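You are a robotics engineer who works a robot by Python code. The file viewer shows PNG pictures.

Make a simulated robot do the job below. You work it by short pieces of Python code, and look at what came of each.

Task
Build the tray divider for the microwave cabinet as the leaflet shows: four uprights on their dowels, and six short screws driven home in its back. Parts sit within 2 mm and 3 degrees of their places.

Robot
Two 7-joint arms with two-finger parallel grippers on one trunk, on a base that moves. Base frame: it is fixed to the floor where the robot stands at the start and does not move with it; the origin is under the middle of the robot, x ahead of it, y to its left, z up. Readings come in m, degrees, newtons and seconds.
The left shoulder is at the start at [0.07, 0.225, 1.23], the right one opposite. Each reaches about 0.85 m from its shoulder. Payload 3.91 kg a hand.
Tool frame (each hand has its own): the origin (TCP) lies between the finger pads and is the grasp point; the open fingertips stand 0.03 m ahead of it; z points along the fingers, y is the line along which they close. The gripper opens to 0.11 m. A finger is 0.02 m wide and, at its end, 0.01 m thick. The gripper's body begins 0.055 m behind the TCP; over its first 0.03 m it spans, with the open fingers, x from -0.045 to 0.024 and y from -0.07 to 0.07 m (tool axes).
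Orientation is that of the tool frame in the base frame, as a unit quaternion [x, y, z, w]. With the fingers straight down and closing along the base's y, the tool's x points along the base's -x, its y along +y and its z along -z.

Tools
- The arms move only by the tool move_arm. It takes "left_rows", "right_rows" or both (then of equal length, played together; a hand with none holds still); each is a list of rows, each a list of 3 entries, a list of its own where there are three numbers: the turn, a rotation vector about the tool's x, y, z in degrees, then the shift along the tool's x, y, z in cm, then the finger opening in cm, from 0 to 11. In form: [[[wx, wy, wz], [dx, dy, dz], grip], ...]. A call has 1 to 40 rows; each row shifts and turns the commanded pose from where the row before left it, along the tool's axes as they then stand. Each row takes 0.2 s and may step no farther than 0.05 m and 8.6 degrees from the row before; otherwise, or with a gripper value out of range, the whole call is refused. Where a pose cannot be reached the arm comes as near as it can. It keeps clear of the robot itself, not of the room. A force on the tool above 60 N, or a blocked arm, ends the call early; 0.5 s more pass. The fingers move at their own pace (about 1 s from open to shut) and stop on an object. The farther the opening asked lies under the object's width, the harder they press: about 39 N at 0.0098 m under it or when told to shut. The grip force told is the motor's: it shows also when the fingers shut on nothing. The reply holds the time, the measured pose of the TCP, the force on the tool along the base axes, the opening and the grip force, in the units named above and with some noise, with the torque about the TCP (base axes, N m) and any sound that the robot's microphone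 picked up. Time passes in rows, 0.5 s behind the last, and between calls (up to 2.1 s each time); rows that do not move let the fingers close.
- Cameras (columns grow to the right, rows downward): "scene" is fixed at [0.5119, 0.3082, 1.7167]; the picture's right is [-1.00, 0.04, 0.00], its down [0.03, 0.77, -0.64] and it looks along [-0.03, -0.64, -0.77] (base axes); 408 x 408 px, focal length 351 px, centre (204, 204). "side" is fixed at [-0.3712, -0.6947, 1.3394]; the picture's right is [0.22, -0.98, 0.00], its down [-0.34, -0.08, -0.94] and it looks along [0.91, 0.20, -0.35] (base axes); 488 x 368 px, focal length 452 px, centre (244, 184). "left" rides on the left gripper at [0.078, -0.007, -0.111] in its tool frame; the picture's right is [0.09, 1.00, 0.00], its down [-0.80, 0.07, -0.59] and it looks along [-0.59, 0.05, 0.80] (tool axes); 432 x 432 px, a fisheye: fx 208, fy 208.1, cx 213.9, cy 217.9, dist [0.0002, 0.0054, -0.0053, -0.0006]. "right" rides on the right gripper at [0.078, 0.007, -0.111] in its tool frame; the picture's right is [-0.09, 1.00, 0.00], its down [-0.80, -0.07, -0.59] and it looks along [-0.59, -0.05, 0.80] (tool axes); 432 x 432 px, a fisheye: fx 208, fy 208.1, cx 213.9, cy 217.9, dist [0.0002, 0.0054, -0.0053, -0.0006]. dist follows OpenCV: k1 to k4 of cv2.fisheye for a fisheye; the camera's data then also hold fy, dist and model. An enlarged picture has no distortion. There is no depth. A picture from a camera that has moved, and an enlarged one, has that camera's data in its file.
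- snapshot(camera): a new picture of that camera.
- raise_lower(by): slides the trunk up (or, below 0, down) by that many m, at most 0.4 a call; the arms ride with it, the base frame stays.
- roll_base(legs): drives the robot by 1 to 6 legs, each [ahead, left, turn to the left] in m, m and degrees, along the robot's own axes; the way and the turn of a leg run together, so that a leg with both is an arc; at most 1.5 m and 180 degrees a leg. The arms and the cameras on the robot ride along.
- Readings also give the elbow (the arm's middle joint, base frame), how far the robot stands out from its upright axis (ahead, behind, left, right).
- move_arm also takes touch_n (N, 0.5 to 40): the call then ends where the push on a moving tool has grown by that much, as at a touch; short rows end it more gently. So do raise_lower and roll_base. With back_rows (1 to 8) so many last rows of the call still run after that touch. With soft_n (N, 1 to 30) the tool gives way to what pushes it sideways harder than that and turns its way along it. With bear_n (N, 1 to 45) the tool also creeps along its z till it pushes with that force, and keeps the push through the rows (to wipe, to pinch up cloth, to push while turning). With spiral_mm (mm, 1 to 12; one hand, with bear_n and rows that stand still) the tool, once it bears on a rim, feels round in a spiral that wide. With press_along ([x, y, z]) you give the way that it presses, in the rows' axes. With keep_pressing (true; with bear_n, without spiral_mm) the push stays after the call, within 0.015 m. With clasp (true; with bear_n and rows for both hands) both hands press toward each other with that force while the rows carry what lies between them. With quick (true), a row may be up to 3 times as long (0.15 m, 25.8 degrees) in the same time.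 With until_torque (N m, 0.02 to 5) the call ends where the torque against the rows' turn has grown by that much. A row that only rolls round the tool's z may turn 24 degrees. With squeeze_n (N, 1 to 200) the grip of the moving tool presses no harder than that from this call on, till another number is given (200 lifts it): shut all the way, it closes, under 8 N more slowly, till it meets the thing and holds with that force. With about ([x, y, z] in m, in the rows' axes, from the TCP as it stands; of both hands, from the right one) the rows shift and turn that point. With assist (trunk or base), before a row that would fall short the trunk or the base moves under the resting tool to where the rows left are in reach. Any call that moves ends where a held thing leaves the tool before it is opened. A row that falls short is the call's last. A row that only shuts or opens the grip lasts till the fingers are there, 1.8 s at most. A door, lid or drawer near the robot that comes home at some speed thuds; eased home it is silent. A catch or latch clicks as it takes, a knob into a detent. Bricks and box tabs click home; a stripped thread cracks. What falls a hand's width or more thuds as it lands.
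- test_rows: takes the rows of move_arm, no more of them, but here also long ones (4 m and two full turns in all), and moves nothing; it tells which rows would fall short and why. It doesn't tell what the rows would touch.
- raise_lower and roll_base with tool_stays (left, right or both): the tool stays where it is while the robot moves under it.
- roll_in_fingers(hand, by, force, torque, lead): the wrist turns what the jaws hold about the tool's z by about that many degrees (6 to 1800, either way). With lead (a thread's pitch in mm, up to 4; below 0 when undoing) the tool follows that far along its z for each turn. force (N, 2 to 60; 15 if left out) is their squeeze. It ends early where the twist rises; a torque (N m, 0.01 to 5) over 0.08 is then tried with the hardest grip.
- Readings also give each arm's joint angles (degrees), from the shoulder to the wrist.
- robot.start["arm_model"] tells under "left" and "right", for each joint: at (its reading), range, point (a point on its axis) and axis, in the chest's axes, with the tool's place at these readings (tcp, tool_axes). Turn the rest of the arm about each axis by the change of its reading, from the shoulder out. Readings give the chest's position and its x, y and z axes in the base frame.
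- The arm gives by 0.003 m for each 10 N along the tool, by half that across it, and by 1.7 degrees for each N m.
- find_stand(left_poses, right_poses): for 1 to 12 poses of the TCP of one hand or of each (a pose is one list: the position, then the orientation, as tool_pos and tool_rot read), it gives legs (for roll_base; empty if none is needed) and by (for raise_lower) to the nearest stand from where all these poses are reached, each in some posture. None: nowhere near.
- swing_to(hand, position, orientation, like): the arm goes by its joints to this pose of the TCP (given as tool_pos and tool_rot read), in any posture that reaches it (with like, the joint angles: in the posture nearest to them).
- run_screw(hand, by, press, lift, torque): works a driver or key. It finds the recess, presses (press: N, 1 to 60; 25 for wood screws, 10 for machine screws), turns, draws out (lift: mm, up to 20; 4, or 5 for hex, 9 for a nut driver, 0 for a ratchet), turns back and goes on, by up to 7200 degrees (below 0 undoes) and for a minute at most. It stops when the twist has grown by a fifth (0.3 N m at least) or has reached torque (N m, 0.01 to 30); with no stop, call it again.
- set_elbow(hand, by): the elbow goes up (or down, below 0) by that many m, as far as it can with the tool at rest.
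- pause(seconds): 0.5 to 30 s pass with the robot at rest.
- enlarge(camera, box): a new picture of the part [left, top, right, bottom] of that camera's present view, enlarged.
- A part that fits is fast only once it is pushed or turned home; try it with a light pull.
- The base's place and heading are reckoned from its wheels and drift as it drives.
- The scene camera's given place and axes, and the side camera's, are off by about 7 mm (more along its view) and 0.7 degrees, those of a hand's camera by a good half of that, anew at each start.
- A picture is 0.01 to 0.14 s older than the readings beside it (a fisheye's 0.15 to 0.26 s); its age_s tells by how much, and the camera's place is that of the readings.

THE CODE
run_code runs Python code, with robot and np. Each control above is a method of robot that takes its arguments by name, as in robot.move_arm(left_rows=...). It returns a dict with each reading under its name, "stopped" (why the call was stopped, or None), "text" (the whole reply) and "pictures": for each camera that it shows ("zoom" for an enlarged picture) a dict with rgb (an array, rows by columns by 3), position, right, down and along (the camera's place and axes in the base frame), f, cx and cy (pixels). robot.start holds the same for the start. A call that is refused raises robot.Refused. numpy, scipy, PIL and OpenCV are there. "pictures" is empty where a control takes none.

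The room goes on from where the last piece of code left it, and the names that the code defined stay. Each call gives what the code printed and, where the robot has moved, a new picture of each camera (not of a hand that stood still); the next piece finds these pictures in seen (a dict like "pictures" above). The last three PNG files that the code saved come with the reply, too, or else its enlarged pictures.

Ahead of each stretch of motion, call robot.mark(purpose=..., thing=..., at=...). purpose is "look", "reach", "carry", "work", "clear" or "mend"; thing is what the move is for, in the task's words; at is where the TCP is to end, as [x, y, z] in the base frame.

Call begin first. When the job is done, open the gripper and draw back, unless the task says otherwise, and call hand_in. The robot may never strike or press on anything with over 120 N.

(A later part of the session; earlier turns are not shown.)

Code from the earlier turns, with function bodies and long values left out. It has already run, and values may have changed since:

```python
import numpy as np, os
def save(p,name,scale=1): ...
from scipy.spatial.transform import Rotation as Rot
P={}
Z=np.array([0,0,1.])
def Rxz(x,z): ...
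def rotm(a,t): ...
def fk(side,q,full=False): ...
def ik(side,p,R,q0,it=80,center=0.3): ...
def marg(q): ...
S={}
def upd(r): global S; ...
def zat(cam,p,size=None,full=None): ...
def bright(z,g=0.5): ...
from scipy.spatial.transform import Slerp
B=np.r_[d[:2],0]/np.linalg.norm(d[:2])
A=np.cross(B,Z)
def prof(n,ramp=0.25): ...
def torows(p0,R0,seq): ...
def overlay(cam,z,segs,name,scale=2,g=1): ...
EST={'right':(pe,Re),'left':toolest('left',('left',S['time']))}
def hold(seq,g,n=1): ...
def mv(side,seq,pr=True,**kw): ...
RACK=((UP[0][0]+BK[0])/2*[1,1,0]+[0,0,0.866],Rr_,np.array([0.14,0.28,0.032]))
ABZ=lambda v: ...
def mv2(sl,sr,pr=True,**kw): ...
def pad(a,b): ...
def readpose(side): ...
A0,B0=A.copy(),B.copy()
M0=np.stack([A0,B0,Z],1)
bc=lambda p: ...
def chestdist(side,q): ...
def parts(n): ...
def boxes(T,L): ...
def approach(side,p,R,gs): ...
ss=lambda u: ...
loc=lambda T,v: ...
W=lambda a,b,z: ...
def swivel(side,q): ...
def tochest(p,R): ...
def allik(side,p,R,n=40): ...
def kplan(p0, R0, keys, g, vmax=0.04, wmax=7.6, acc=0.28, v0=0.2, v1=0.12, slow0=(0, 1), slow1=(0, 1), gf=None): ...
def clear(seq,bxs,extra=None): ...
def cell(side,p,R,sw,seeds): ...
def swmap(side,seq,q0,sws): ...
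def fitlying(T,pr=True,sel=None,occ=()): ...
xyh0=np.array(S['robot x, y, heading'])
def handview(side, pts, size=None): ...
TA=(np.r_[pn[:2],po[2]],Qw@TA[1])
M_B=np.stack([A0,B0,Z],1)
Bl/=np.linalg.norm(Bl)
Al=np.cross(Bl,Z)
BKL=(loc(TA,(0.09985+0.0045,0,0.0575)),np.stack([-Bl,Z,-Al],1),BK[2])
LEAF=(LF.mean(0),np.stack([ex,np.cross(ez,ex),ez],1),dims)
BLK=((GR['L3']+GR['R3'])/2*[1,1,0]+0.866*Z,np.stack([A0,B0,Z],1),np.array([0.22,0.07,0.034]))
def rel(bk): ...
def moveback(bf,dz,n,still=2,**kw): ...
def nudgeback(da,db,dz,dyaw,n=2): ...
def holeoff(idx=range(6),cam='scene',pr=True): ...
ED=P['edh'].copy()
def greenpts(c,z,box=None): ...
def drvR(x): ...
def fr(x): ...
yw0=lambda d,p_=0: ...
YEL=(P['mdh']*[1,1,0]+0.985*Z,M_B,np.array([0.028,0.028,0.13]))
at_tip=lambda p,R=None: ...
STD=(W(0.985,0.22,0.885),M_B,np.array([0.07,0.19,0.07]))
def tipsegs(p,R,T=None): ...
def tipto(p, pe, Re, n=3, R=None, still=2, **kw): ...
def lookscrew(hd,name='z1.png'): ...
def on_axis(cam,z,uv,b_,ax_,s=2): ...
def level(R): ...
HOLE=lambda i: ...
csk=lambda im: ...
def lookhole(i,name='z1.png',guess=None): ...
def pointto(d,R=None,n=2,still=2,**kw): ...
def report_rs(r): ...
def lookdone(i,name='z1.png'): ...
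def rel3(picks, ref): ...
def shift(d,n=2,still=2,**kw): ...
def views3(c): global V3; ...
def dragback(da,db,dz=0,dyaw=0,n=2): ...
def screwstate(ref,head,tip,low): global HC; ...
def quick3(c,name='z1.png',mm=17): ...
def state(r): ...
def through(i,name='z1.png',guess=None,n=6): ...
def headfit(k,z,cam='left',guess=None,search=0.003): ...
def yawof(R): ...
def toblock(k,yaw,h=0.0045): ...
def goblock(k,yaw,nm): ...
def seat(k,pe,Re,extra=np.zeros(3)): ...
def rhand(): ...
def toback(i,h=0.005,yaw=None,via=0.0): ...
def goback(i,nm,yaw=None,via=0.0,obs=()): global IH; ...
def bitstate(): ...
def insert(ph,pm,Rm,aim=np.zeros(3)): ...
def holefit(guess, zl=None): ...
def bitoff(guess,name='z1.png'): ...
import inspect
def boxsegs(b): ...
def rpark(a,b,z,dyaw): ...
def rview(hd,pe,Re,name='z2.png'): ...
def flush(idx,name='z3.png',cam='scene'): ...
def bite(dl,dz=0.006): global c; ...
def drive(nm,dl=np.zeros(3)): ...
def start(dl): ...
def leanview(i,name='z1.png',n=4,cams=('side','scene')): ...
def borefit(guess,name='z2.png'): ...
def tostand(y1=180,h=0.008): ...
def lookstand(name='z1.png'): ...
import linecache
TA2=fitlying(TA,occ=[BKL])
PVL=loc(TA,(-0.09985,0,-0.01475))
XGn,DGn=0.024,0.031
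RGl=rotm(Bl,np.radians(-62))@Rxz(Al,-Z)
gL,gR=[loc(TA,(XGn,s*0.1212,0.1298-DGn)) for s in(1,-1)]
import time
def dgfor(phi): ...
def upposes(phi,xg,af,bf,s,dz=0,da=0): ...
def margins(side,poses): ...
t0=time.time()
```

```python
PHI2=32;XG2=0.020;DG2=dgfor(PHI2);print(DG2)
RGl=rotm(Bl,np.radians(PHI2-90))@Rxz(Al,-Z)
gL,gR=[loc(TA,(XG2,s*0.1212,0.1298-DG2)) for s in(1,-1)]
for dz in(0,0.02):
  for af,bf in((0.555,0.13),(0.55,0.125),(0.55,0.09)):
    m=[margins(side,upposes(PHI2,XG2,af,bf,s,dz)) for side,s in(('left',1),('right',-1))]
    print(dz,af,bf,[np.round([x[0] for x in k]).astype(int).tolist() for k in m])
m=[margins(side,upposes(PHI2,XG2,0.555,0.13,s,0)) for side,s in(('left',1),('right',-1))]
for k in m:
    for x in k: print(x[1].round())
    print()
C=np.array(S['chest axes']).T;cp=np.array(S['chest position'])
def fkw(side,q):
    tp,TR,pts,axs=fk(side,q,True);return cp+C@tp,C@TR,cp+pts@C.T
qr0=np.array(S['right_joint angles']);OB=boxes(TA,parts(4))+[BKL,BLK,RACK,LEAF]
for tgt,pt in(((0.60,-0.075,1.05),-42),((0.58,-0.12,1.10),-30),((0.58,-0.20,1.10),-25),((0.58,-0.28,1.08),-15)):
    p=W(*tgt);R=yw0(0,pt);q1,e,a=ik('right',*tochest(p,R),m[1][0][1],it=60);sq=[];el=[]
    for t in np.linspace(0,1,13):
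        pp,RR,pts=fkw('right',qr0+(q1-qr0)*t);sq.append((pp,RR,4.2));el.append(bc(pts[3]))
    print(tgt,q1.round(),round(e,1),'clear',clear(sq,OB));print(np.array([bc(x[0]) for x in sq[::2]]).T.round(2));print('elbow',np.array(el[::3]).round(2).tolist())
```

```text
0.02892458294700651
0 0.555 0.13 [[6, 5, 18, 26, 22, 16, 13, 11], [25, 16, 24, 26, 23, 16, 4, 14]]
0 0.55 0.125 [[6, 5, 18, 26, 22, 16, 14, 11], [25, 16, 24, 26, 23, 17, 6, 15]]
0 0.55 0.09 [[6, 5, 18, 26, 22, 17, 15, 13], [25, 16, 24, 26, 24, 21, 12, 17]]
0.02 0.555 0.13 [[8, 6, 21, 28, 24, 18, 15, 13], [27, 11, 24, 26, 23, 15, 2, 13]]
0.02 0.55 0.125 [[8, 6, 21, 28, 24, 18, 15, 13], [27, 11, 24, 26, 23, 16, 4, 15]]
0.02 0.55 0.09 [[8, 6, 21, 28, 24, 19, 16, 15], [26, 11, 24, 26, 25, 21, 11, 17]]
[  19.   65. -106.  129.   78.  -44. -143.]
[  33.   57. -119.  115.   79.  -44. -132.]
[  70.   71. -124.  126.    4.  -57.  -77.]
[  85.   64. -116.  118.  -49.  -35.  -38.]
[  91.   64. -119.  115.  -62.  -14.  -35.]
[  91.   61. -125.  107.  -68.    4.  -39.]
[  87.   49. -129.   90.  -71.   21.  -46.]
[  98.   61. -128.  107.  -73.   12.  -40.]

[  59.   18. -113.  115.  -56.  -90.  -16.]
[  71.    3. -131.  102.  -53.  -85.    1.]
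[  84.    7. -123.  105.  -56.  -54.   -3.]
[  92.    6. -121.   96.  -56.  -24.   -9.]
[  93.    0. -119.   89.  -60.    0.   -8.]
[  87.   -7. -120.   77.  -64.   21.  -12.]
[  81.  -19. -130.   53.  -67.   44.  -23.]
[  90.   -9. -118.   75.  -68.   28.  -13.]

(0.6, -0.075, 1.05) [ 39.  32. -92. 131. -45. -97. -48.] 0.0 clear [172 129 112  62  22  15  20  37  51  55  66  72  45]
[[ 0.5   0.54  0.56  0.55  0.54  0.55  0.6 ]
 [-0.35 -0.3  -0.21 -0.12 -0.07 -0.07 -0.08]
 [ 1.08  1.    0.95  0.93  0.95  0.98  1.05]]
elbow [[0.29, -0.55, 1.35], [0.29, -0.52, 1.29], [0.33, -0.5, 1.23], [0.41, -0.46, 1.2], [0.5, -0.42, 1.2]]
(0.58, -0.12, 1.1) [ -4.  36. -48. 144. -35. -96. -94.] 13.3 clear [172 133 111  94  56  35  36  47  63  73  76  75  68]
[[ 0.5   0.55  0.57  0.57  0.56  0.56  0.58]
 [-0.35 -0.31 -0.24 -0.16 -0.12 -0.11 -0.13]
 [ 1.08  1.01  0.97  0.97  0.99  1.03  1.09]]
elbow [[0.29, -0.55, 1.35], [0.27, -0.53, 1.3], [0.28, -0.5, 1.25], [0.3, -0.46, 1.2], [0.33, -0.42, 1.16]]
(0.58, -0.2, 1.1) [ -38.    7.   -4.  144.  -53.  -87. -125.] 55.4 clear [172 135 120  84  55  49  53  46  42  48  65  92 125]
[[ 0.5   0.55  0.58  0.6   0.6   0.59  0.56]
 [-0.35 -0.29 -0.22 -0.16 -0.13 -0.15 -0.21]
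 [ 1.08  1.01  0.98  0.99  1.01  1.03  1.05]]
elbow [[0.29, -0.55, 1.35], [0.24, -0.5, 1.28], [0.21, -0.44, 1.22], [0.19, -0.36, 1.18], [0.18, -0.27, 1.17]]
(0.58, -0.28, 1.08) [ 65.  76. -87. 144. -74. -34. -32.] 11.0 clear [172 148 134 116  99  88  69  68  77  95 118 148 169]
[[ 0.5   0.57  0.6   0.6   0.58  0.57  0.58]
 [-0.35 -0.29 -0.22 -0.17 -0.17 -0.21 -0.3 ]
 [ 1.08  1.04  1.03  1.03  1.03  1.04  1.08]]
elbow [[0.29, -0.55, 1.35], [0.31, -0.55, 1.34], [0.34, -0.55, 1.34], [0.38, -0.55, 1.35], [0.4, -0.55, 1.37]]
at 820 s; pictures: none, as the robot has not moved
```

```python
AF,BF=0.55,0.125;PF=W(AF,BF,PVL[2])
def uppath(n1=9,n2=22,thm=58):
    p1=[(PVL,90-(90-thm)*t) for t in np.arange(1,n1+1)/n1];p2=[]
    for k in range(1,n2+1):
        dz=0.016*ss(k/4)-0.011*ss((k-(n2-5))/5);u=ss((k-1)/(n2-2));th=thm*(1-ss((k+3)/(n2+1)))/(1-ss(3/(n2+1)))
        p2.append((PVL+(PF-PVL)*u+dz*Z,th))
    return p1,p2
def upseq(g,R,path): return [(pv+rotm(Bl,np.radians(90-th))@(g-PVL),rotm(Bl,np.radians(90-th))@R,0) for pv,th in path]
p1,p2=uppath();print([(bc(pv).tolist(),round(th)) for pv,th in p2]);print('rear',[bc(pv+rotm(Bl,-np.radians(th))@(0.209*Al))[[0,2]].tolist() for pv,th in (p1+p2)[6:20]])
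EST['left']=readpose('left');EST['right']=readpose('right');pr0,Rr0=EST['right'];pl0,Rl0=EST['left']
ywl=lambda y_,p_:rotm(Z,np.radians(y_))@rotm(Bl,np.radians(p_))@Rxz(Al,-Z)
pre=lambda g:g-0.062*RGl[:,2]
Rh=Slerp([0,1],Rot.from_matrix([Rr0,RGl]))
keysR=[(W(0.56,-0.24,1.06),Rh(0.45).as_matrix()),(pre(gR)-0.035*Al-0.04*Bl+0.02*Z,Rh(0.9).as_matrix()),(pre(gR),RGl),(gR,RGl)]
keysL=[(pl0+0.085*Z,Rl0),(pl0+0.112*Z-0.02*A0,yw0(172)),(W(0.90,0.18,1.14),yw0(140)),(W(0.81,0.185,1.145),yw0(95)),(W(0.71,0.18,1.135),ywl(45,-10)),(W(0.635,0.174,1.085),ywl(10,-32)),(W(0.625,0.172,1.03),ywl(0,-50)),(pre(gL),RGl),(gL,RGl)]
for side,keys,g in(('left',keysL,gL),('right',keysR,gR)):
    s=kplan(*EST[side],keys,4.2);print(side,len(s),clear(s,OB))
    k=max(1,int(np.ceil(len(s)/22)));sq=s[::-1][::k][::-1]+upseq(g,RGl,p1[1::2]+p2[1::2])
    print(len(sq),len(s[::-1][::k]),robot.test_rows(**{side+'_rows':torows(*EST[side],sq)})['text'])
```

```text
[([0.817, 0.05, 0.852], 56), ([0.815, 0.05, 0.858], 53), ([0.809, 0.052, 0.863], 51), ([0.8, 0.054, 0.866], 47), ([0.789, 0.057, 0.866], 44), ([0.775, 0.061, 0.866], 40), ([0.759, 0.065, 0.866], 36), ([0.742, 0.069, 0.866], 32), ([0.723, 0.074, 0.866], 28), ([0.704, 0.079, 0.866], 25), ([0.684, 0.084, 0.866], 21), ([0.664, 0.089, 0.866], 17), ([0.645, 0.094, 0.866], 13), ([0.626, 0.099, 0.866], 10), ([0.609, 0.104, 0.866], 7), ([0.593, 0.108, 0.866], 5), ([0.579, 0.111, 0.866], 3), ([0.568, 0.114, 0.865], 1), ([0.559, 0.117, 0.862], 0), ([0.553, 0.118, 0.859], 0), ([0.551, 0.119, 0.856], 0), ([0.551, 0.119, 0.855], 0)]
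rear [[0.905, 1.039], [0.916, 1.034], [0.927, 1.027], [0.934, 1.025], [0.939, 1.026], [0.942, 1.025], [0.942, 1.02], [0.94, 1.011], [0.935, 1.001], [0.928, 0.99], [0.918, 0.978], [0.907, 0.965], [0.894, 0.952], [0.88, 0.939]]
left 33 [ 94 114 145 145 127 110  93  79  67  58  55  55  56  56  56  55  53  52  50  48  45  40  33  24  15  10   8  17  18  14  14  14   5]
32 17 left hand would fall short: row 13, 14, 15, 16, 18, 19, 20, 21, 22, 23, 24, 25, 26, 27, 28, 29, 30, 31, 32 (row 13: joint 4, 5 at its end (1 is at the shoulder); short by 0.028 m and 12.0 degrees; another posture of the arm reaches the last pose; with assist the robot looks for a place from which the rows are in reach)
right 17 [169 167 166 166 169 158 146 120  96  72  50  33  17  14  14  13   5]
32 17 right hand would fall short: row 25, 26, 27, 28, 29, 30, 31 (row 25: the arm would meet the robot's body; short by 0.007 m and 4.0 degrees; another posture of the arm reaches the last pose; with assist the robot looks for a place from which the rows are in reach)
at 820 s; pictures: scene, side
```

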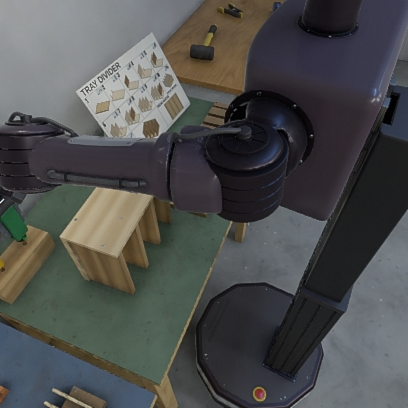

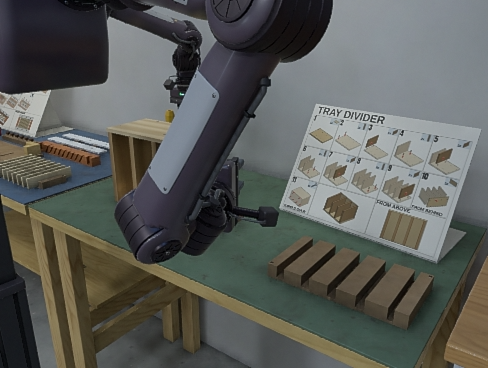

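```python
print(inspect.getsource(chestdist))
sws=list(range(0,166,15))
print('two hands, right');o=swmap('right',[(pre(gR),RGl,0),(gR,RGl,0)]+upseq(gR,RGl,p1[2::3]+p2[2::3]),[21,21,-99,97,76,-43,-158],sws)
print('two hands, left');o=swmap('left',[(pre(gL),RGl,0),(gL,RGl,0)]+upseq(gL,RGl,p1[2::3]+p2[2::3]),[33,57,-119,115,79,-44,-132],sws)
for psi in(10,-10,25):
    Rb=rotm(Z,np.radians(psi))@np.stack([-Bl,-Z,Al],1);gb=BKL[0]-(0.0725-0.034)*Al
    print('back edge, right',psi);o=swmap('right',[(gb,Rb,0)]+upseq(gb,Rb,p1[2::3]+p2[2::3]),[8,5,-90,85,71,-5,-77],sws)
```

```text
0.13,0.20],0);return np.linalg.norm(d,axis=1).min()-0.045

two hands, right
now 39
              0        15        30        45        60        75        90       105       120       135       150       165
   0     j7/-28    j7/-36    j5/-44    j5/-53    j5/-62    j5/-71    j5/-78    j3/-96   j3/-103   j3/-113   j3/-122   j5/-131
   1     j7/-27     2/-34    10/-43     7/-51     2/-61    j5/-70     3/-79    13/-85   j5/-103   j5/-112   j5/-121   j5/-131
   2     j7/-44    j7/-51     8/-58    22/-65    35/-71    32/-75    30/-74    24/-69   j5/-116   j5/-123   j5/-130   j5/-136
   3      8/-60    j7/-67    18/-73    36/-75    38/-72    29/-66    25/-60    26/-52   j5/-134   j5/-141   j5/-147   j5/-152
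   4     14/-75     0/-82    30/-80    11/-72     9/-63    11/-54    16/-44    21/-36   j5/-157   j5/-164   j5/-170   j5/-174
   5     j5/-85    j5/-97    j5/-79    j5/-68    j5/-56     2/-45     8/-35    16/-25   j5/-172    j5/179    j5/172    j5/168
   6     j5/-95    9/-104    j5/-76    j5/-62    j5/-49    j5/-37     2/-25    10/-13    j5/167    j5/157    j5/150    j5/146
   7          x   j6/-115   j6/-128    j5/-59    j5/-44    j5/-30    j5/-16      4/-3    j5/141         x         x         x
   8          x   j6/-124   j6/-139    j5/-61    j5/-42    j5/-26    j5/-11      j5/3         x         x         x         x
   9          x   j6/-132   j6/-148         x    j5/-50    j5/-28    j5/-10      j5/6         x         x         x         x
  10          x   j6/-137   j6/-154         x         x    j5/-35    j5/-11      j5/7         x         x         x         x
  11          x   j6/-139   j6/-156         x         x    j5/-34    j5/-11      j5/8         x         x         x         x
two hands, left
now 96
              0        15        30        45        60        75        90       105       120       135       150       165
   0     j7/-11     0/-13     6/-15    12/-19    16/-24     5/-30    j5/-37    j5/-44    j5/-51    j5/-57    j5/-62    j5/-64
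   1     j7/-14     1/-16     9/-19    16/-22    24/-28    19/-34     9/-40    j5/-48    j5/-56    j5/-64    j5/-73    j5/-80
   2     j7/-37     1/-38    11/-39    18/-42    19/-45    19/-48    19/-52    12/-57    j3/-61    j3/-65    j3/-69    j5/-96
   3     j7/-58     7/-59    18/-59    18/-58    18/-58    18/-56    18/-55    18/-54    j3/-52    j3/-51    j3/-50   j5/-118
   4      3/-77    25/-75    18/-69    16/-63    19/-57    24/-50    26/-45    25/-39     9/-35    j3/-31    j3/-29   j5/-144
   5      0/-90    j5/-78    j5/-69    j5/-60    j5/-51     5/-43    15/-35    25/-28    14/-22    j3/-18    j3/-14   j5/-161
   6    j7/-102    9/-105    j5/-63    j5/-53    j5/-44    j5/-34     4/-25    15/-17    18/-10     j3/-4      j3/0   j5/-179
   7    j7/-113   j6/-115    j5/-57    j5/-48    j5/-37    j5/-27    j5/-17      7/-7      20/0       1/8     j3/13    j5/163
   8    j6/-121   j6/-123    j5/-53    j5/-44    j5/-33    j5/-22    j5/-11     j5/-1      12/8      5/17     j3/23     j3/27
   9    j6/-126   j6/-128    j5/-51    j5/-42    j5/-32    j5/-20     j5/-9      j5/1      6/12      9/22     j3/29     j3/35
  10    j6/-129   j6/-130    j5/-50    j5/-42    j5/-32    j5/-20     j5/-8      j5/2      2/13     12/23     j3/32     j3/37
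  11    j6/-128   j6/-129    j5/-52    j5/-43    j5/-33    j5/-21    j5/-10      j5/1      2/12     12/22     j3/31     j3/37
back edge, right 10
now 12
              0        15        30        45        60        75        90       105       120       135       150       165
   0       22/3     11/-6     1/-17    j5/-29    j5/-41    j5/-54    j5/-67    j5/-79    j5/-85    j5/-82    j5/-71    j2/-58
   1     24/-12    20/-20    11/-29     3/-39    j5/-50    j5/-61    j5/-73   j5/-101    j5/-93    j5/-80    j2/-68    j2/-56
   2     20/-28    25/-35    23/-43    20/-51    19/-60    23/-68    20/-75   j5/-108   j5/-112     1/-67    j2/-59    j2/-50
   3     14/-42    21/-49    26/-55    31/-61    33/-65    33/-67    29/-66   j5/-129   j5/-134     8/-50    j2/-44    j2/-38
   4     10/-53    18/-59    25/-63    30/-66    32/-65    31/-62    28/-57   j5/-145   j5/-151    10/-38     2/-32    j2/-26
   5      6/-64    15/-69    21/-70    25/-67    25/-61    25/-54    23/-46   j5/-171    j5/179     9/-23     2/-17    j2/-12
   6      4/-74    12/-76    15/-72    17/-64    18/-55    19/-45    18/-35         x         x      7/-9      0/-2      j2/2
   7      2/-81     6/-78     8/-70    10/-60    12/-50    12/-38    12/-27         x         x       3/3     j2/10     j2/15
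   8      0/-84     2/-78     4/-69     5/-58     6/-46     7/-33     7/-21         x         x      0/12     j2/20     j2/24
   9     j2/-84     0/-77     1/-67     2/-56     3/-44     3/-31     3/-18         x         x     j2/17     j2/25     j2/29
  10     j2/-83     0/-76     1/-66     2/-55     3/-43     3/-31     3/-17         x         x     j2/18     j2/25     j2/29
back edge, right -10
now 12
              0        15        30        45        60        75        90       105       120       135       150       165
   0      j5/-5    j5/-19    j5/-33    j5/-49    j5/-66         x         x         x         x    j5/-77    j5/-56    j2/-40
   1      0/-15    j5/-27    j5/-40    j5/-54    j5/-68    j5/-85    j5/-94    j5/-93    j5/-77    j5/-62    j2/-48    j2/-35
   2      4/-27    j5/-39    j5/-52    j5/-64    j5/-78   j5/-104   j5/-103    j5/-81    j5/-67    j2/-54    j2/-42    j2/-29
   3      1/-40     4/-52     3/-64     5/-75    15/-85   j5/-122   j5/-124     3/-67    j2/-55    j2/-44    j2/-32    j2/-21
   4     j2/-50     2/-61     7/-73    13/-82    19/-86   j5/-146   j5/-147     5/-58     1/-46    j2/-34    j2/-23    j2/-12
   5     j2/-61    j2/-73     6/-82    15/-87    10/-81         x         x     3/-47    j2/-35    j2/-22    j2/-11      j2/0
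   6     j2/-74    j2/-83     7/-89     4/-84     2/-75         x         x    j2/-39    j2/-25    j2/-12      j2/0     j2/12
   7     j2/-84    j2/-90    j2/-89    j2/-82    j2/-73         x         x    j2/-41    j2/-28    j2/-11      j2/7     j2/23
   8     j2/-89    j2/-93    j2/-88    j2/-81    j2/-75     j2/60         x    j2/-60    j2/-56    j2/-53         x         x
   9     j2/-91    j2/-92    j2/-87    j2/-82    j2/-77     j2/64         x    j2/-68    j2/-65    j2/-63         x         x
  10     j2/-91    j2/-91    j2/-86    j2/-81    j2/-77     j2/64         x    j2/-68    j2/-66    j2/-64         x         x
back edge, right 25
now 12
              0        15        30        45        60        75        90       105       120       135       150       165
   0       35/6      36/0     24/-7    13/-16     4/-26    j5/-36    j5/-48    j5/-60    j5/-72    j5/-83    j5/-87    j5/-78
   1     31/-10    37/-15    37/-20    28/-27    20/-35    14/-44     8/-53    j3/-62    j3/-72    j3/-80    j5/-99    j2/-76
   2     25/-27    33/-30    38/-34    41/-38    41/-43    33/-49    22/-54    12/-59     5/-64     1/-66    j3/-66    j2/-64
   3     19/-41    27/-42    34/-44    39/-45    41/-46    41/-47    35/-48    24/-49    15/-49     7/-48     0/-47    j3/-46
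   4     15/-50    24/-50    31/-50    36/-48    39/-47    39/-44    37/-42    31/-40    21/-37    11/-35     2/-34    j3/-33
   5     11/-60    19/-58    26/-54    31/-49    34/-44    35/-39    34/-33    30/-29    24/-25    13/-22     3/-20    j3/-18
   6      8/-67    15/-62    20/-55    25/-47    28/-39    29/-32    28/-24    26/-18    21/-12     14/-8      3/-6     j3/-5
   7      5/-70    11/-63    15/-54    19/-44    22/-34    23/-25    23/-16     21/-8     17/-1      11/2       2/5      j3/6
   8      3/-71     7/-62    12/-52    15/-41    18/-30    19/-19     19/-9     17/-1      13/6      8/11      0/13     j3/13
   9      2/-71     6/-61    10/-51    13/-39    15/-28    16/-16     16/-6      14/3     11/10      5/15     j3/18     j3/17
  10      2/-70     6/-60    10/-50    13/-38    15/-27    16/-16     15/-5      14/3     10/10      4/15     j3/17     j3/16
at 820 s; pictures: none, as the robot has not moved
```

```python
def uppath(af,bf,n1=5,n2=20,n3=9,th1=74,th2=26,h=0.018):
    PF=W(af,bf,PVL[2]);p1=[(PVL+0.001*Z*min(1,2*t),90-(90-th1)*t**1.5) for t in np.arange(1,n1+1)/n1];p2=[]
    for k in range(1,n2+1):
        t=k/n2;u=ss((k-1)/(n2-2));th=th1-(th1-th2)*(1.45*t-0.45*t**3);dz=0.001+h*ss(k/3.5)-(h-0.007)*ss((k-(n2-4))/4)
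        p2.append((PVL+(PF-PVL)*u+dz*Z,th))
    return p1,p2,[(PF,th2*(1-t)) for t in prof(n3,0.4)]
for psi,af,bf in((20,0.555,0.13),(24,0.555,0.13),(20,0.58,0.10),(15,0.58,0.06)):
    Rb=rotm(Z,np.radians(psi))@np.stack([-Bl,-Z,Al],1);gb=BKL[0]-(0.0725-0.032)*Al
    Rh=Slerp([0,1],Rot.from_matrix([Rr0,Rb]))
    keysR=[(gb-0.105*Rb[:,2]-0.07*Bl+0.006*Z,Rh(0.8).as_matrix()),(gb-0.078*Rb[:,2],Rb),(gb,Rb)]
    s=kplan(pr0,Rr0,keysR,3.4);p1,p2,p3=uppath(af,bf)
    sq=s[::-1][::2][::-1];n0=len(sq);sq=sq+upseq(gb,Rb,p1[::2]+p2+p3[::2])
    sq=sq+[(sq[-1][0]-0.08*sq[-1][1][:,2],sq[-1][1],4)]
    print(psi,af,bf,n0,len(sq),clear(s,OB),robot.test_rows(right_rows=torows(pr0,Rr0,sq))['text'])
print([(bc(p).tolist()) for p,R,g in sq[n0::3]]);print('rear',[bc(pv+rotm(Bl,-np.radians(th))@(0.209*Al))[[0,2]].tolist() for pv,th in (p1+p2)[3:16]])
```

```text
20 0.555 0.13 8 37 [174 174 172 162 144 109  78  54  39  30  19  12  12  12  11] right hand would fall short: row 33 (row 33: the arm would meet the robot's body; short by 0.024 m and 6.0 degrees; another posture of the arm reaches the last pose; with assist the robot looks for a place from which the rows are in reach)
24 0.555 0.13 8 37 [174 173 169 162 143 108  77  51  36  27  16  12  12  10   8] right hand would fall short: row 34 (row 34: the arm would meet the robot's body; short by 0.032 m and 8.0 degrees; another posture of the arm reaches the last pose; with assist the robot looks for a place from which the rows are in reach)
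20 0.58 0.1 8 37 [174 174 172 162 144 109  78  54  39  30  19  12  12  12  11] right hand would fall short: row 33 (row 33: the arm would meet the robot's body; short by 0.024 m and 6.0 degrees; another posture of the arm reaches the last pose; with assist the robot looks for a place from which the rows are in reach)
15 0.58 0.06 8 37 [174 176 174 162 144 110  80  57  43  33  22  12  12  12  12] right hand would fall short: row 34 (row 34: the arm would meet the robot's body; short by 0.033 m and 8.0 degrees; another posture of the arm reaches the last pose; with assist the robot looks for a place from which the rows are in reach)
[[0.709, 0.051, 1.057], [0.778, 0.05, 1.084], [0.803, 0.05, 1.102], [0.798, 0.051, 1.098], [0.775, 0.052, 1.089], [0.746, 0.052, 1.078], [0.721, 0.053, 1.067], [0.713, 0.053, 1.051], [0.737, 0.053, 1.023], [0.785, 0.053, 0.962]]
rear [[0.858, 1.056], [0.874, 1.052], [0.886, 1.051], [0.896, 1.054], [0.901, 1.055], [0.903, 1.05], [0.901, 1.044], [0.896, 1.037], [0.888, 1.03], [0.878, 1.023], [0.867, 1.016], [0.854, 1.008], [0.841, 1.001]]
at 820 s; pictures: scene, side
```

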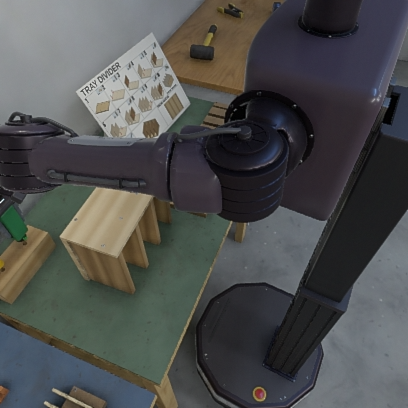

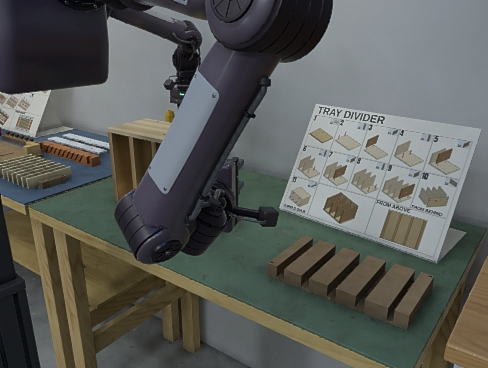

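```python
def dry(psi,af,bf,th2=26,dzt=0,pr=False):
    Rb=rotm(Z,np.radians(psi))@np.stack([-Bl,-Z,Al],1);gb=BKL[0]-(0.0725-0.032)*Al;Rh=Slerp([0,1],Rot.from_matrix([Rr0,Rb]))
    keysR=[(gb-0.105*Rb[:,2]-0.07*Bl+0.006*Z,Rh(0.8).as_matrix()),(gb-0.078*Rb[:,2],Rb),(gb,Rb)]
    s=kplan(pr0,Rr0,keysR,3.4);p1,p2,p3=uppath(af,bf,th2=th2);sq=s[::-1][::3][::-1];n0=len(sq);path=p1[::2]+p2+p3;sq=sq+upseq(gb,Rb,path)
    sq=sq+[(sq[-1][0]-0.08*sq[-1][1][:,2],sq[-1][1],4)];sq=[(p-dzt*Z,R,g) for p,R,g in sq]
    t=robot.test_rows(right_rows=torows(pr0,Rr0,sq))['text'];print(psi,af,bf,th2,dzt,'n0',n0,'phase3 from',n0+24,t[:130])
for a in[(20,0.555,0.13,26),(20,0.555,0.13,18),(20,0.555,0.13,35),(20,0.62,0.13,26),(20,0.66,0.07,26),(20,0.555,0.05,26),(28,0.555,0.13,26),(20,0.555,0.13,26,0.05),(20,0.555,0.13,26,-0.05)]: dry(*a)
```

```text
20 0.555 0.13 26 0 n0 5 phase3 from 29 right hand would fall short: row 31 (row 31: the arm would meet the robot's body; short by 0.007 m and 2.0 degrees; another postur
20 0.555 0.13 18 0 n0 5 phase3 from 29 right hand would fall short: row 24 (row 24: the arm would meet the robot's body; short by 0.008 m and 2.0 degrees; another postur
20 0.555 0.13 35 0 n0 5 phase3 from 29 right hand would fall short: row 32 (row 32: the arm would meet the robot's body; short by 0.011 m and 3.0 degrees; another postur
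20 0.62 0.13 26 0 n0 5 phase3 from 29 right hand would fall short: row 26, 36, 37 (row 26: the arm would meet the robot's body; short by 0.006 m and 1.0 degrees; anothe
20 0.66 0.07 26 0 n0 5 phase3 from 29 right hand would fall short: row 30 (row 30: the arm would meet the robot's body; short by 0.01 m and 2.0 degrees; another posture
20 0.555 0.05 26 0 n0 5 phase3 from 29 right hand would fall short: row 32 (row 32: the arm would meet the robot's body; short by 0.008 m and 2.0 degrees; another postur
28 0.555 0.13 26 0 n0 5 phase3 from 29 every row is in reach
20 0.555 0.13 26 0.05 n0 5 phase3 from 29 right hand would fall short: row 32 (row 32: the arm would meet the robot's body; short by 0.008 m and 2.0 degrees; another postur
20 0.555 0.13 26 -0.05 n0 5 phase3 from 29 right hand would fall short: row 30, 31, 32, 33, 34, 35, 36, 37, 38 (row 30: the arm would meet the robot's body; short by 0.01 m
at 820 s; pictures: scene, side
```

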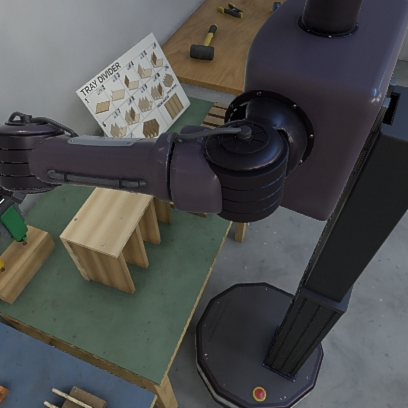

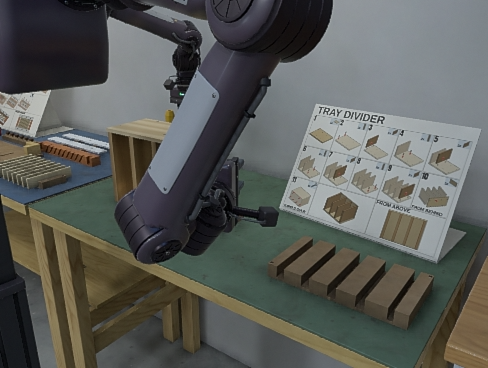

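```python
EST['left']=readpose('left');EST['right']=readpose('right');pr0,Rr0=EST['right'];pl0,Rl0=EST['left']
PSI=24;Rb=rotm(Z,np.radians(PSI))@np.stack([-Bl,-Z,Al],1);gb=BKL[0]-(0.0725-0.031)*Al+0.001*Bl;Rh=Slerp([0,1],Rot.from_matrix([Rr0,Rb]))
keysR=[(gb-0.105*Rb[:,2]-0.06*Bl+0.006*Z,Rh(0.8).as_matrix()),(gb-0.080*Rb[:,2],Rb),(gb-0.006*Rb[:,2],Rb)]
sr=hold(kplan(pr0,Rr0,keysR,3.4,vmax=0.036,acc=0.22,slow1=(0.06,0.016)),3.4,1)
pl1=pl0+0.0015*A
sl=[(pl1,Rl0,0),(pl1,Rl0,6.4),(pl1,Rl0,6.4),(pl1,Rl0,6.4)]+kplan(pl1,Rl0,[(pl1+0.05*Z,Rl0),(pl1+0.105*Z,Rl0),(W(0.90,0.27,1.19),yw0(165))],6.4,vmax=0.03,acc=0.22,slow0=(0.05,0.016))
sl,sr=pad(sl,sr);print(len(sl),clear(sr,OB),clear(sl,[YEL]))
t=robot.test_rows(left_rows=torows(*EST['left'],sl),right_rows=torows(*EST['right'],sr));print(t['text']);assert 'every row' in t['text']
robot.mark(purpose='clear',thing='the electric driver, in its stand',at=sl[-1][0].tolist())
r=mv('left',sl[:3]+[sl[3]]*1,pr=True)
sl=sl[4:];sl,sr=pad(sl,sr)
robot.mark(purpose='reach',thing='the back of the divider, to stand it up',at=gb.tolist())
r=mv2(sl,sr)
z=zat('scene',ED+0.08*Z,size=70);save(bright(z,0.8),'z1.png',1.5)
v=handview('right',[gb],130)[0][1];save(overlay('right',v,boxsegs(BKL),None,2,0.7),'z2.png')
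```

```text
19 [174 176 172 169 154 131 100  73  51  38  29  20  11  12  12  12  12   9   9] [ 27  21  21  21  21  21  21  21  27  48  71  88 100 109 117 122 124 124 124]
every row is in reach
t 821.8 |  | [0.9761, -0.2177, 1.0223] F [0.7, -0.2, 0.4] M [0.0, 0.0, -0.02] w 0.0639 0.1 q [  86   18 -121   34  -66   23  120] off [-0.9  1.5  0.3] [-0.06  0.15 -0.04]
left t 826.5 |  | [0.9342, -0.1076, 1.1891] F [0.4, 0.0, -0.2] M [-0.04, -0.01, -0.01] w 0.0639 0.1 q [ 117   47 -126   79  -78   21  110] off [ 0.6 -1.  -0.9] [-0.29  0.22  0.29]
right t 826.5 |  | [0.6654, -0.2232, 1.0533] F [-0.6, 0.3, 0.2] M [0.02, 0.02, 0.04] w 0.0339 0.0 q [ -4  14 -71  97  41   6 -85] off [ 2.5 -1.1 -0.7] [ 0.12 -0.11 -0.31]
at 827 s; pictures: scene, right, left, side, z1.png, z2.png
```

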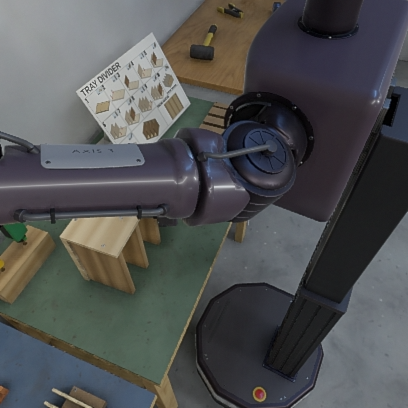

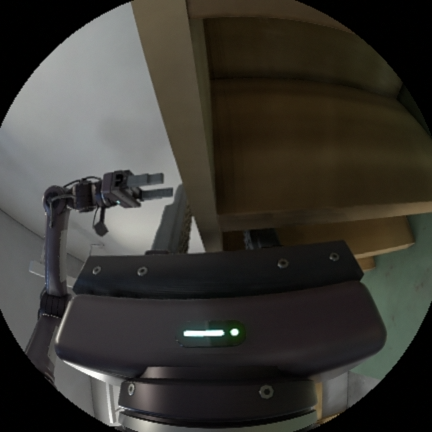

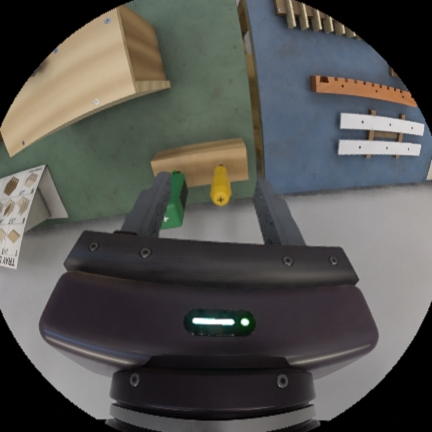

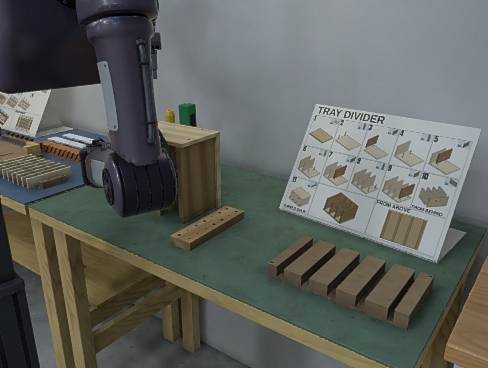

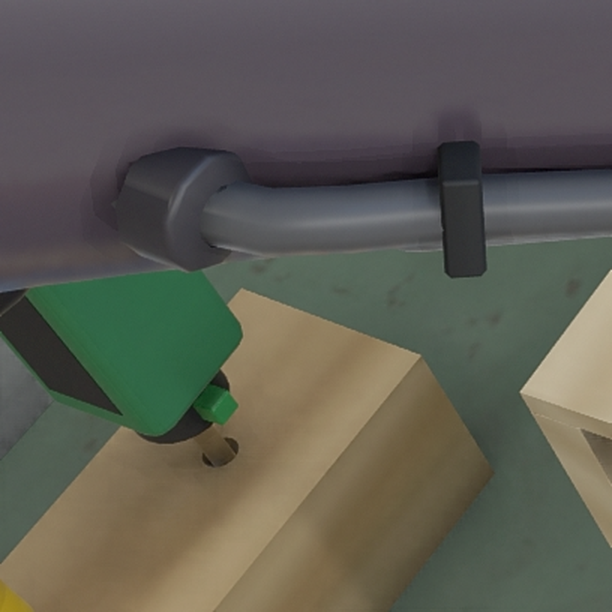

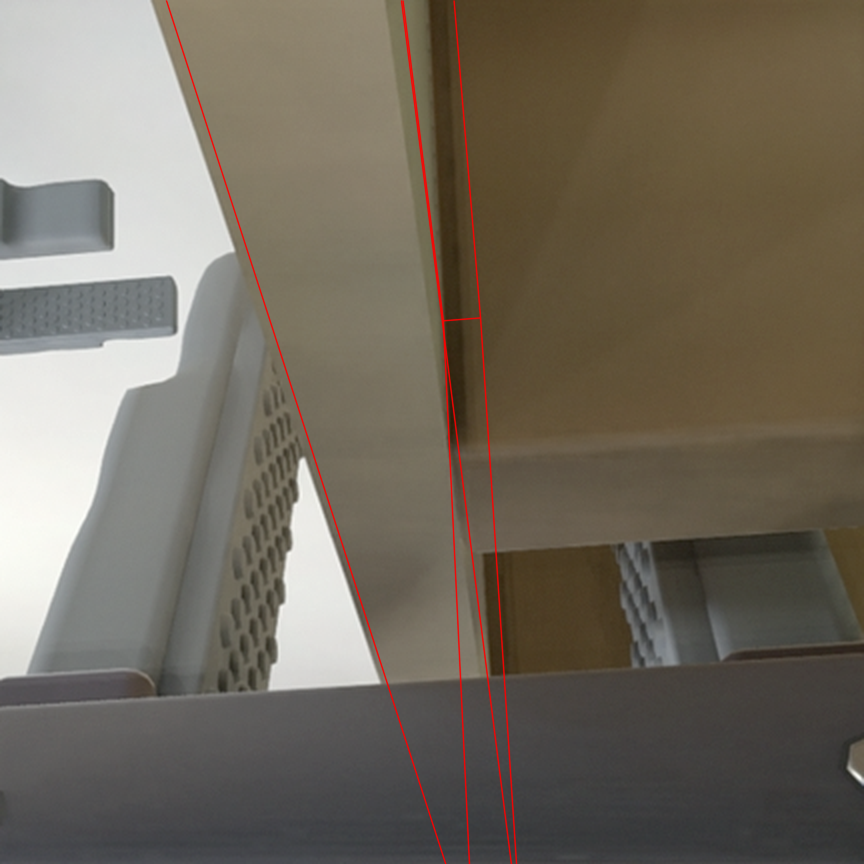

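```python
EST['right']=readpose('right');pr0,Rr0=EST['right'];print(ABZ(pr0-gb),'swivel',swivel('right',np.array(S['right_joint angles'])),bc(np.array(S['right_elbow'])))
def dry2(af,bf,th2=26):
    p1,p2,p3=uppath(af,bf,th2=th2);sq=[(gb,Rb,0)]+upseq(gb,Rb,p1+p2+p3);sq=sq+[(sq[-1][0]-0.04*k*sq[-1][1][:,2],sq[-1][1],4) for k in(1,2)]
    print(af,bf,th2,robot.test_rows(right_rows=torows(*EST['right'],sq))['text'][:260])
dry2(0.555,0.13);dry2(0.56,0.10)
p1,p2,p3=uppath(0.555,0.13);o=swmap('right',[(gb,Rb,0)]+upseq(gb,Rb,p1[1::3]+p2[3::4]+p3[2::3]),S['right_joint angles'],list(range(0,121,15)))
```

```text
[-3.   -3.05 -0.89] swivel 3.050602426770099 [ 0.328 -0.308  1.115]
0.555 0.13 26 right hand would fall short: row 30 (row 30: the arm would meet the robot's body; short by 0.016 m and 4.0 degrees; another posture of the arm reaches the last pose; with assist the robot looks for a place from which the rows are in reach)
0.56 0.1 26 right hand would fall short: row 30 (row 30: the arm would meet the robot's body; short by 0.008 m and 2.0 degrees; another posture of the arm reaches the last pose; with assist the robot looks for a place from which the rows are in reach)
now 3
              0        15        30        45        60        75        90       105       120
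   0       35/6      34/0     22/-7    11/-16     2/-27    j5/-38    j5/-49    j5/-61    j5/-73
   1       34/0     38/-5    26/-12    16/-21     7/-30    j5/-40    j5/-51    j5/-62    j5/-74
   2     29/-19    35/-23    39/-28    35/-34    29/-41    25/-48    15/-56     5/-64    j3/-71
   3     21/-41    29/-44    36/-47    39/-50    39/-52    39/-54    33/-56    24/-57    16/-56
   4     18/-56    26/-58    33/-59    37/-59    39/-57    38/-54    34/-51    29/-48    22/-44
   5     17/-66    25/-68    30/-66    32/-63    33/-58    31/-52    28/-47    24/-41    17/-36
   6     17/-72    24/-72    26/-69    27/-63    27/-57    26/-50    23/-43    19/-37    13/-31
   7     17/-72    23/-72    25/-67    26/-61    26/-54    25/-47    22/-40    17/-34    11/-28
   8     14/-73    18/-68    21/-61    24/-54    25/-46    24/-38    22/-30    18/-24    12/-18
   9      5/-72    10/-63    13/-53    16/-43    18/-33    19/-23    18/-14     15/-6      11/0
  10      1/-70     5/-61     8/-51    11/-39    13/-28    13/-16     13/-6      12/3      8/11
at 827 s; pictures: scene, side
```

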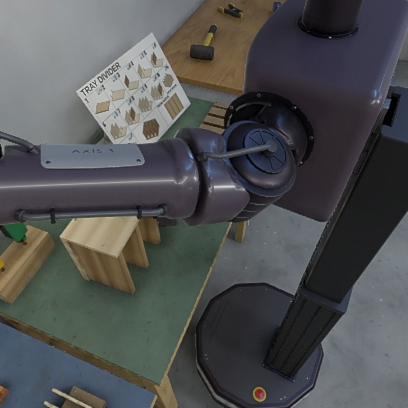

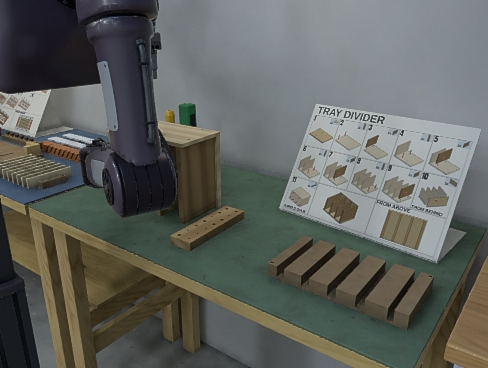

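```python
q0=np.array(S['right_joint angles']);pp,RR,pts=fkw('right',q0);q45=cell('right',*tochest(pr0,Rr0),46,[q0]);dzE=fkw('right',q45)[2][3][2]-pts[3][2];print(q45.round(),dzE)
robot.mark(purpose='reach',thing='the back of the divider, to stand it up',at=gb.tolist())
r=upd(robot.set_elbow(hand='right',by=round(float(dzE),3)));print(r['stopped'],r['right_wrist_force'],r['right_joint angles'])
EST['right']=readpose('right');pr0,Rr0=EST['right'];print(ABZ(pr0-gb),'swivel',swivel('right',np.array(S['right_joint angles'])),bc(np.array(S['right_elbow'])))
dry2(0.555,0.13);dry2(0.56,0.10)
v=handview('right',[gb],130)[0][1];save(overlay('right',v,boxsegs(BKL),None,2,0.7),'z2.png')
```

```text
[  30.   13. -112.   91.   74.  -17.  -63.] 0.0342115676314958
None [0.7, 0.6, -0.5] [27.8, 13.5, -110.3, 91.8, 72.8, -15.9, -65.0]
[-4.07 -2.17 -0.68] swivel 43.08749386187541 [ 0.479 -0.326  1.148]
0.555 0.13 26 right hand would fall short: row 29 (row 29: the arm would meet the robot's body; short by 0.004 m and 1.0 degrees; another posture of the arm reaches the last pose; with assist the robot looks for a place from which the rows are in reach)
0.56 0.1 26 right hand would fall short: row 31 (row 31: the arm would meet the robot's body; short by 0.016 m and 4.0 degrees; another posture of the arm reaches the last pose; with assist the robot looks for a place from which the rows are in reach)
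at 828 s; pictures: scene, side, z2.png
```

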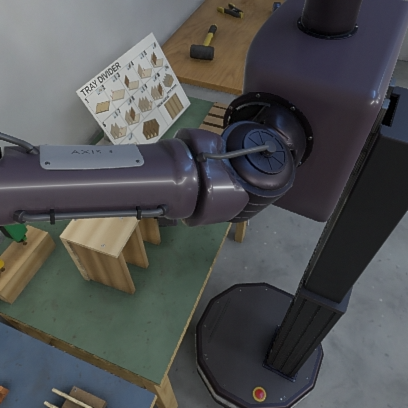

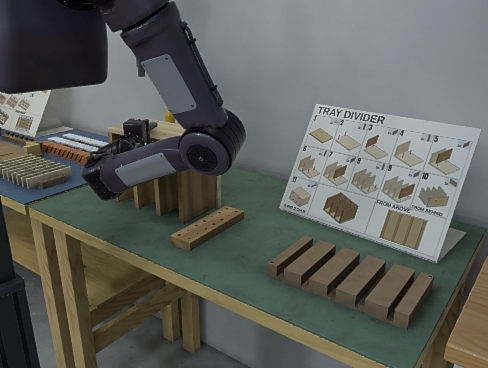

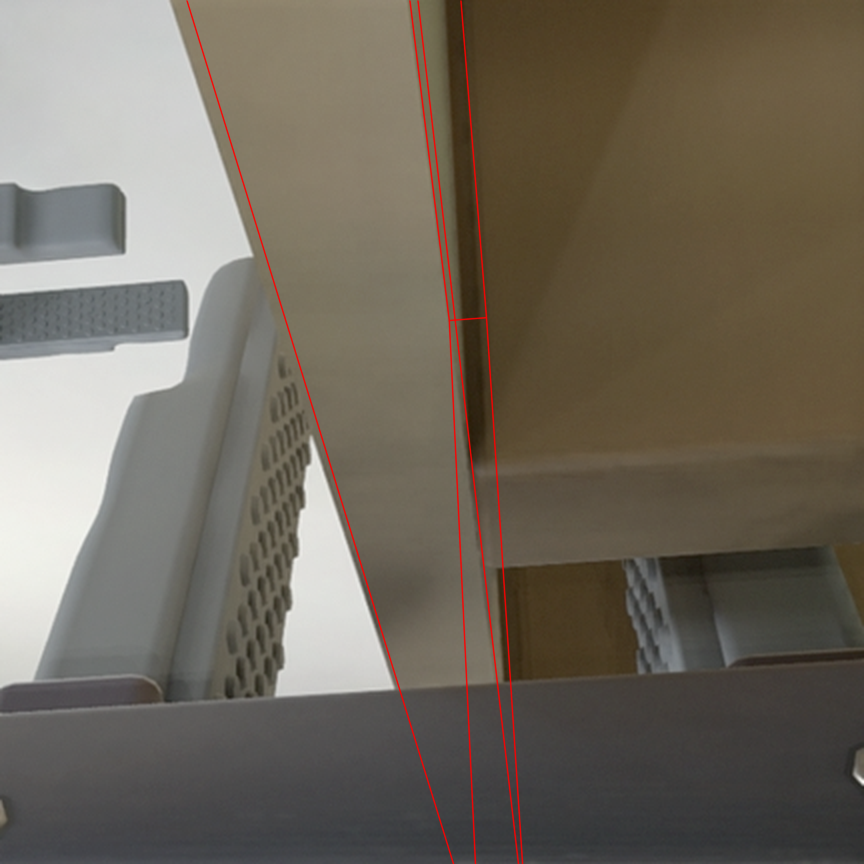

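```python
gt=gb+0.0007*Z-0.0005*Al
r=mv('right',approach('right',gt,Rb,[(0.55,2.2),(1,1.6),(1,0),(1,0),(1,0),(1,0)]),squeeze_n=200)
print(r.get('right_mean force'));pr0,Rr0=readpose('right');print(ABZ(pr0-gb),np.degrees(Rot.from_matrix(Rr0@Rb.T).as_rotvec()@np.stack([A,B,Z],1)).round(2))
v=handview('right',[gb],130)[0][1];save(overlay('right',v,boxsegs(BKL),None,2,0.7),'z2.png')
```

```text
t 829.8 |  | [0.6675, -0.222, 1.0541] F [-1.4, -1.7, -0.9] M [0.07, -0.04, 0.03] w 0.0086 39.4 q [  27   14 -109   92   71  -15  -65] off [-1.  -0.3 -0.6] [-0.   -0.    0.15]
[-1.08, -0.95, -0.01]
[-1.19 -0.9   0.31] [ 0.03 -0.02  0.11]
at 830 s; pictures: scene, right, side, z2.png
```

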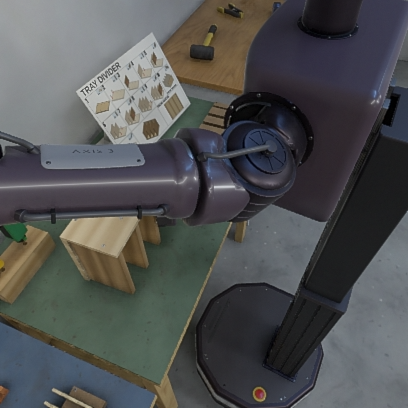

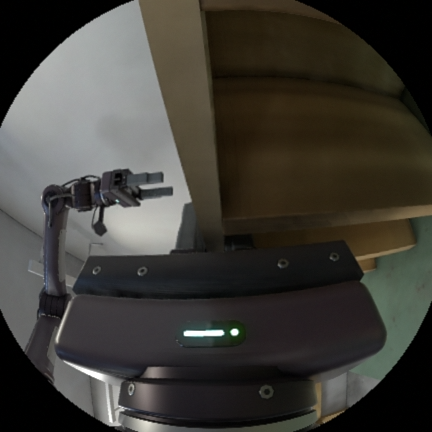

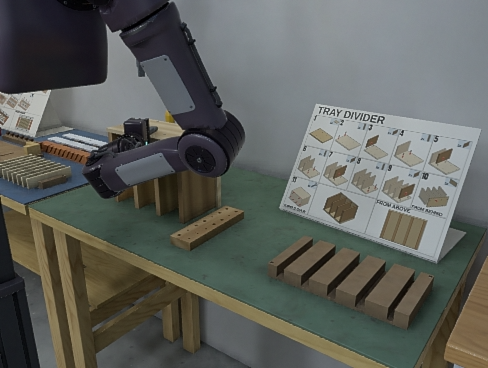

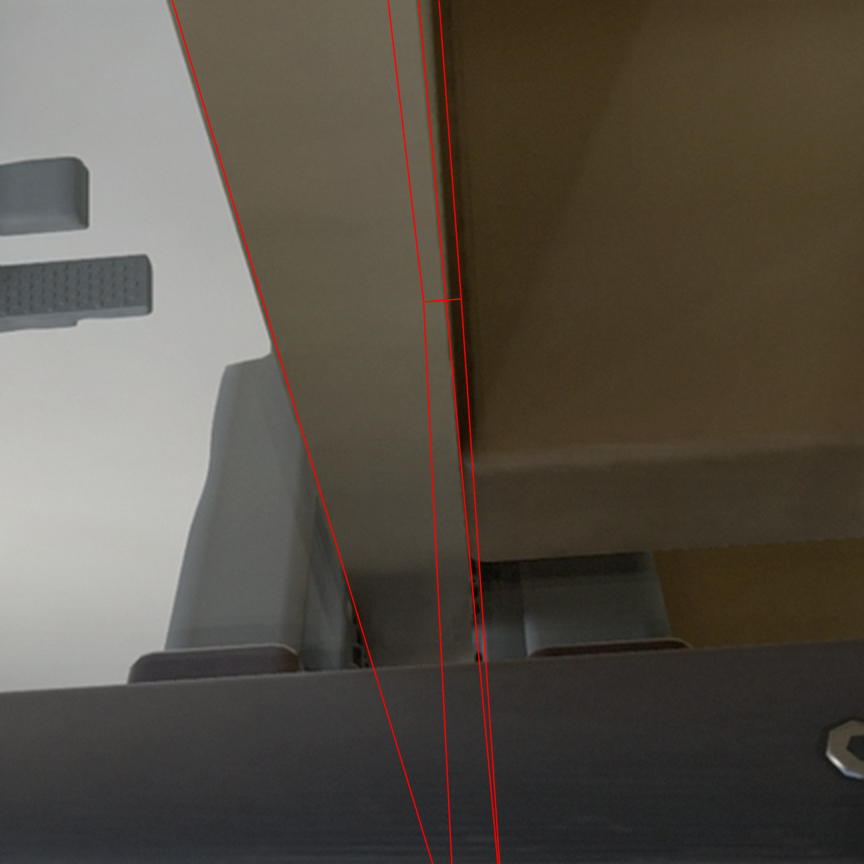

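```python
def uppath(af,bf,n1=5,n2=21,n3=9,th1=74,th2=28,h=0.021,he=0.010):
    PF=af*M0[:,0]+bf*M0[:,1]+PVL[2]*Z;p1=[(PVL+0.002*Z*min(1,2*t),90-(90-th1)*t**1.5) for t in np.arange(1,n1+1)/n1];p2=[]
    for k in range(1,n2+1):
        t=k/n2;u=ss((k-1)/(n2-2));th=th1-(th1-th2)*(1.5*t-0.5*t**3);dz=0.002+(h-0.002)*ss(k/3.5)-(h-he)*ss((k-(n2-4))/4)
        p2.append((PVL+(PF-PVL)*u+dz*Z,th))
    return p1,p2,PF
p1,p2,PF=uppath(0.553,0.135);g0,Rg0=EST['right'];TG0=(Rg0.T@(TA[0]-g0),Rg0.T@TA[1])
sr=hold(upseq(g0,Rg0,p1+p2),0,2)
# room for the piece itself
pp=np.array([[x,y,z] for x in np.linspace(-0.1,0.109,8) for y in np.linspace(-0.135,0.135,10) for z in np.linspace(-0.015,0.13,6)])@TG0[1].T+TG0[0]
DRV=(ED*[1,1,0]+1.0*Z,M_B,np.array([0.06,0.045,0.16]))
print([int(1000*min(np.linalg.norm(np.maximum(np.abs((p+pp@R.T-c_)@Q)-d/2,0),axis=1).min() for c_,Q,d in[STD,YEL,DRV,BLK])) for p,R,g in sr])
t=robot.test_rows(right_rows=torows(g0,Rg0,sr));print(t['text']);assert 'every row' in t['text']
robot.mark(purpose='carry',thing='the finished divider, stood up on its base',at=upseq(g0,Rg0,[(PF,0)])[0][0].tolist())
r=mv('right',sr);print(r.get('right_mean force'),bc(np.array(S['right_elbow'])),swivel('right',np.array(S['right_joint angles'])))
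```

```text
[31, 31, 31, 31, 32, 32, 33, 35, 38, 42, 47, 52, 58, 64, 70, 77, 83, 89, 95, 101, 105, 109, 112, 114, 115, 115, 115, 115]
every row is in reach
t 836.2 |  | [0.6773, -0.1361, 1.0586] F [0.1, -0.8, -18.1] M [-0.39, -0.93, 0.0] w 0.0086 39.0 q [ 14   1 -66 103  -7 -74 -26] off [-2.7 -0.5  1.7] [-0.27  0.29 -0.19]
[-0.01, -0.11, -18.83] [ 0.436 -0.257  1.123] 15.50611297651614
at 836 s; pictures: scene, right, side
```

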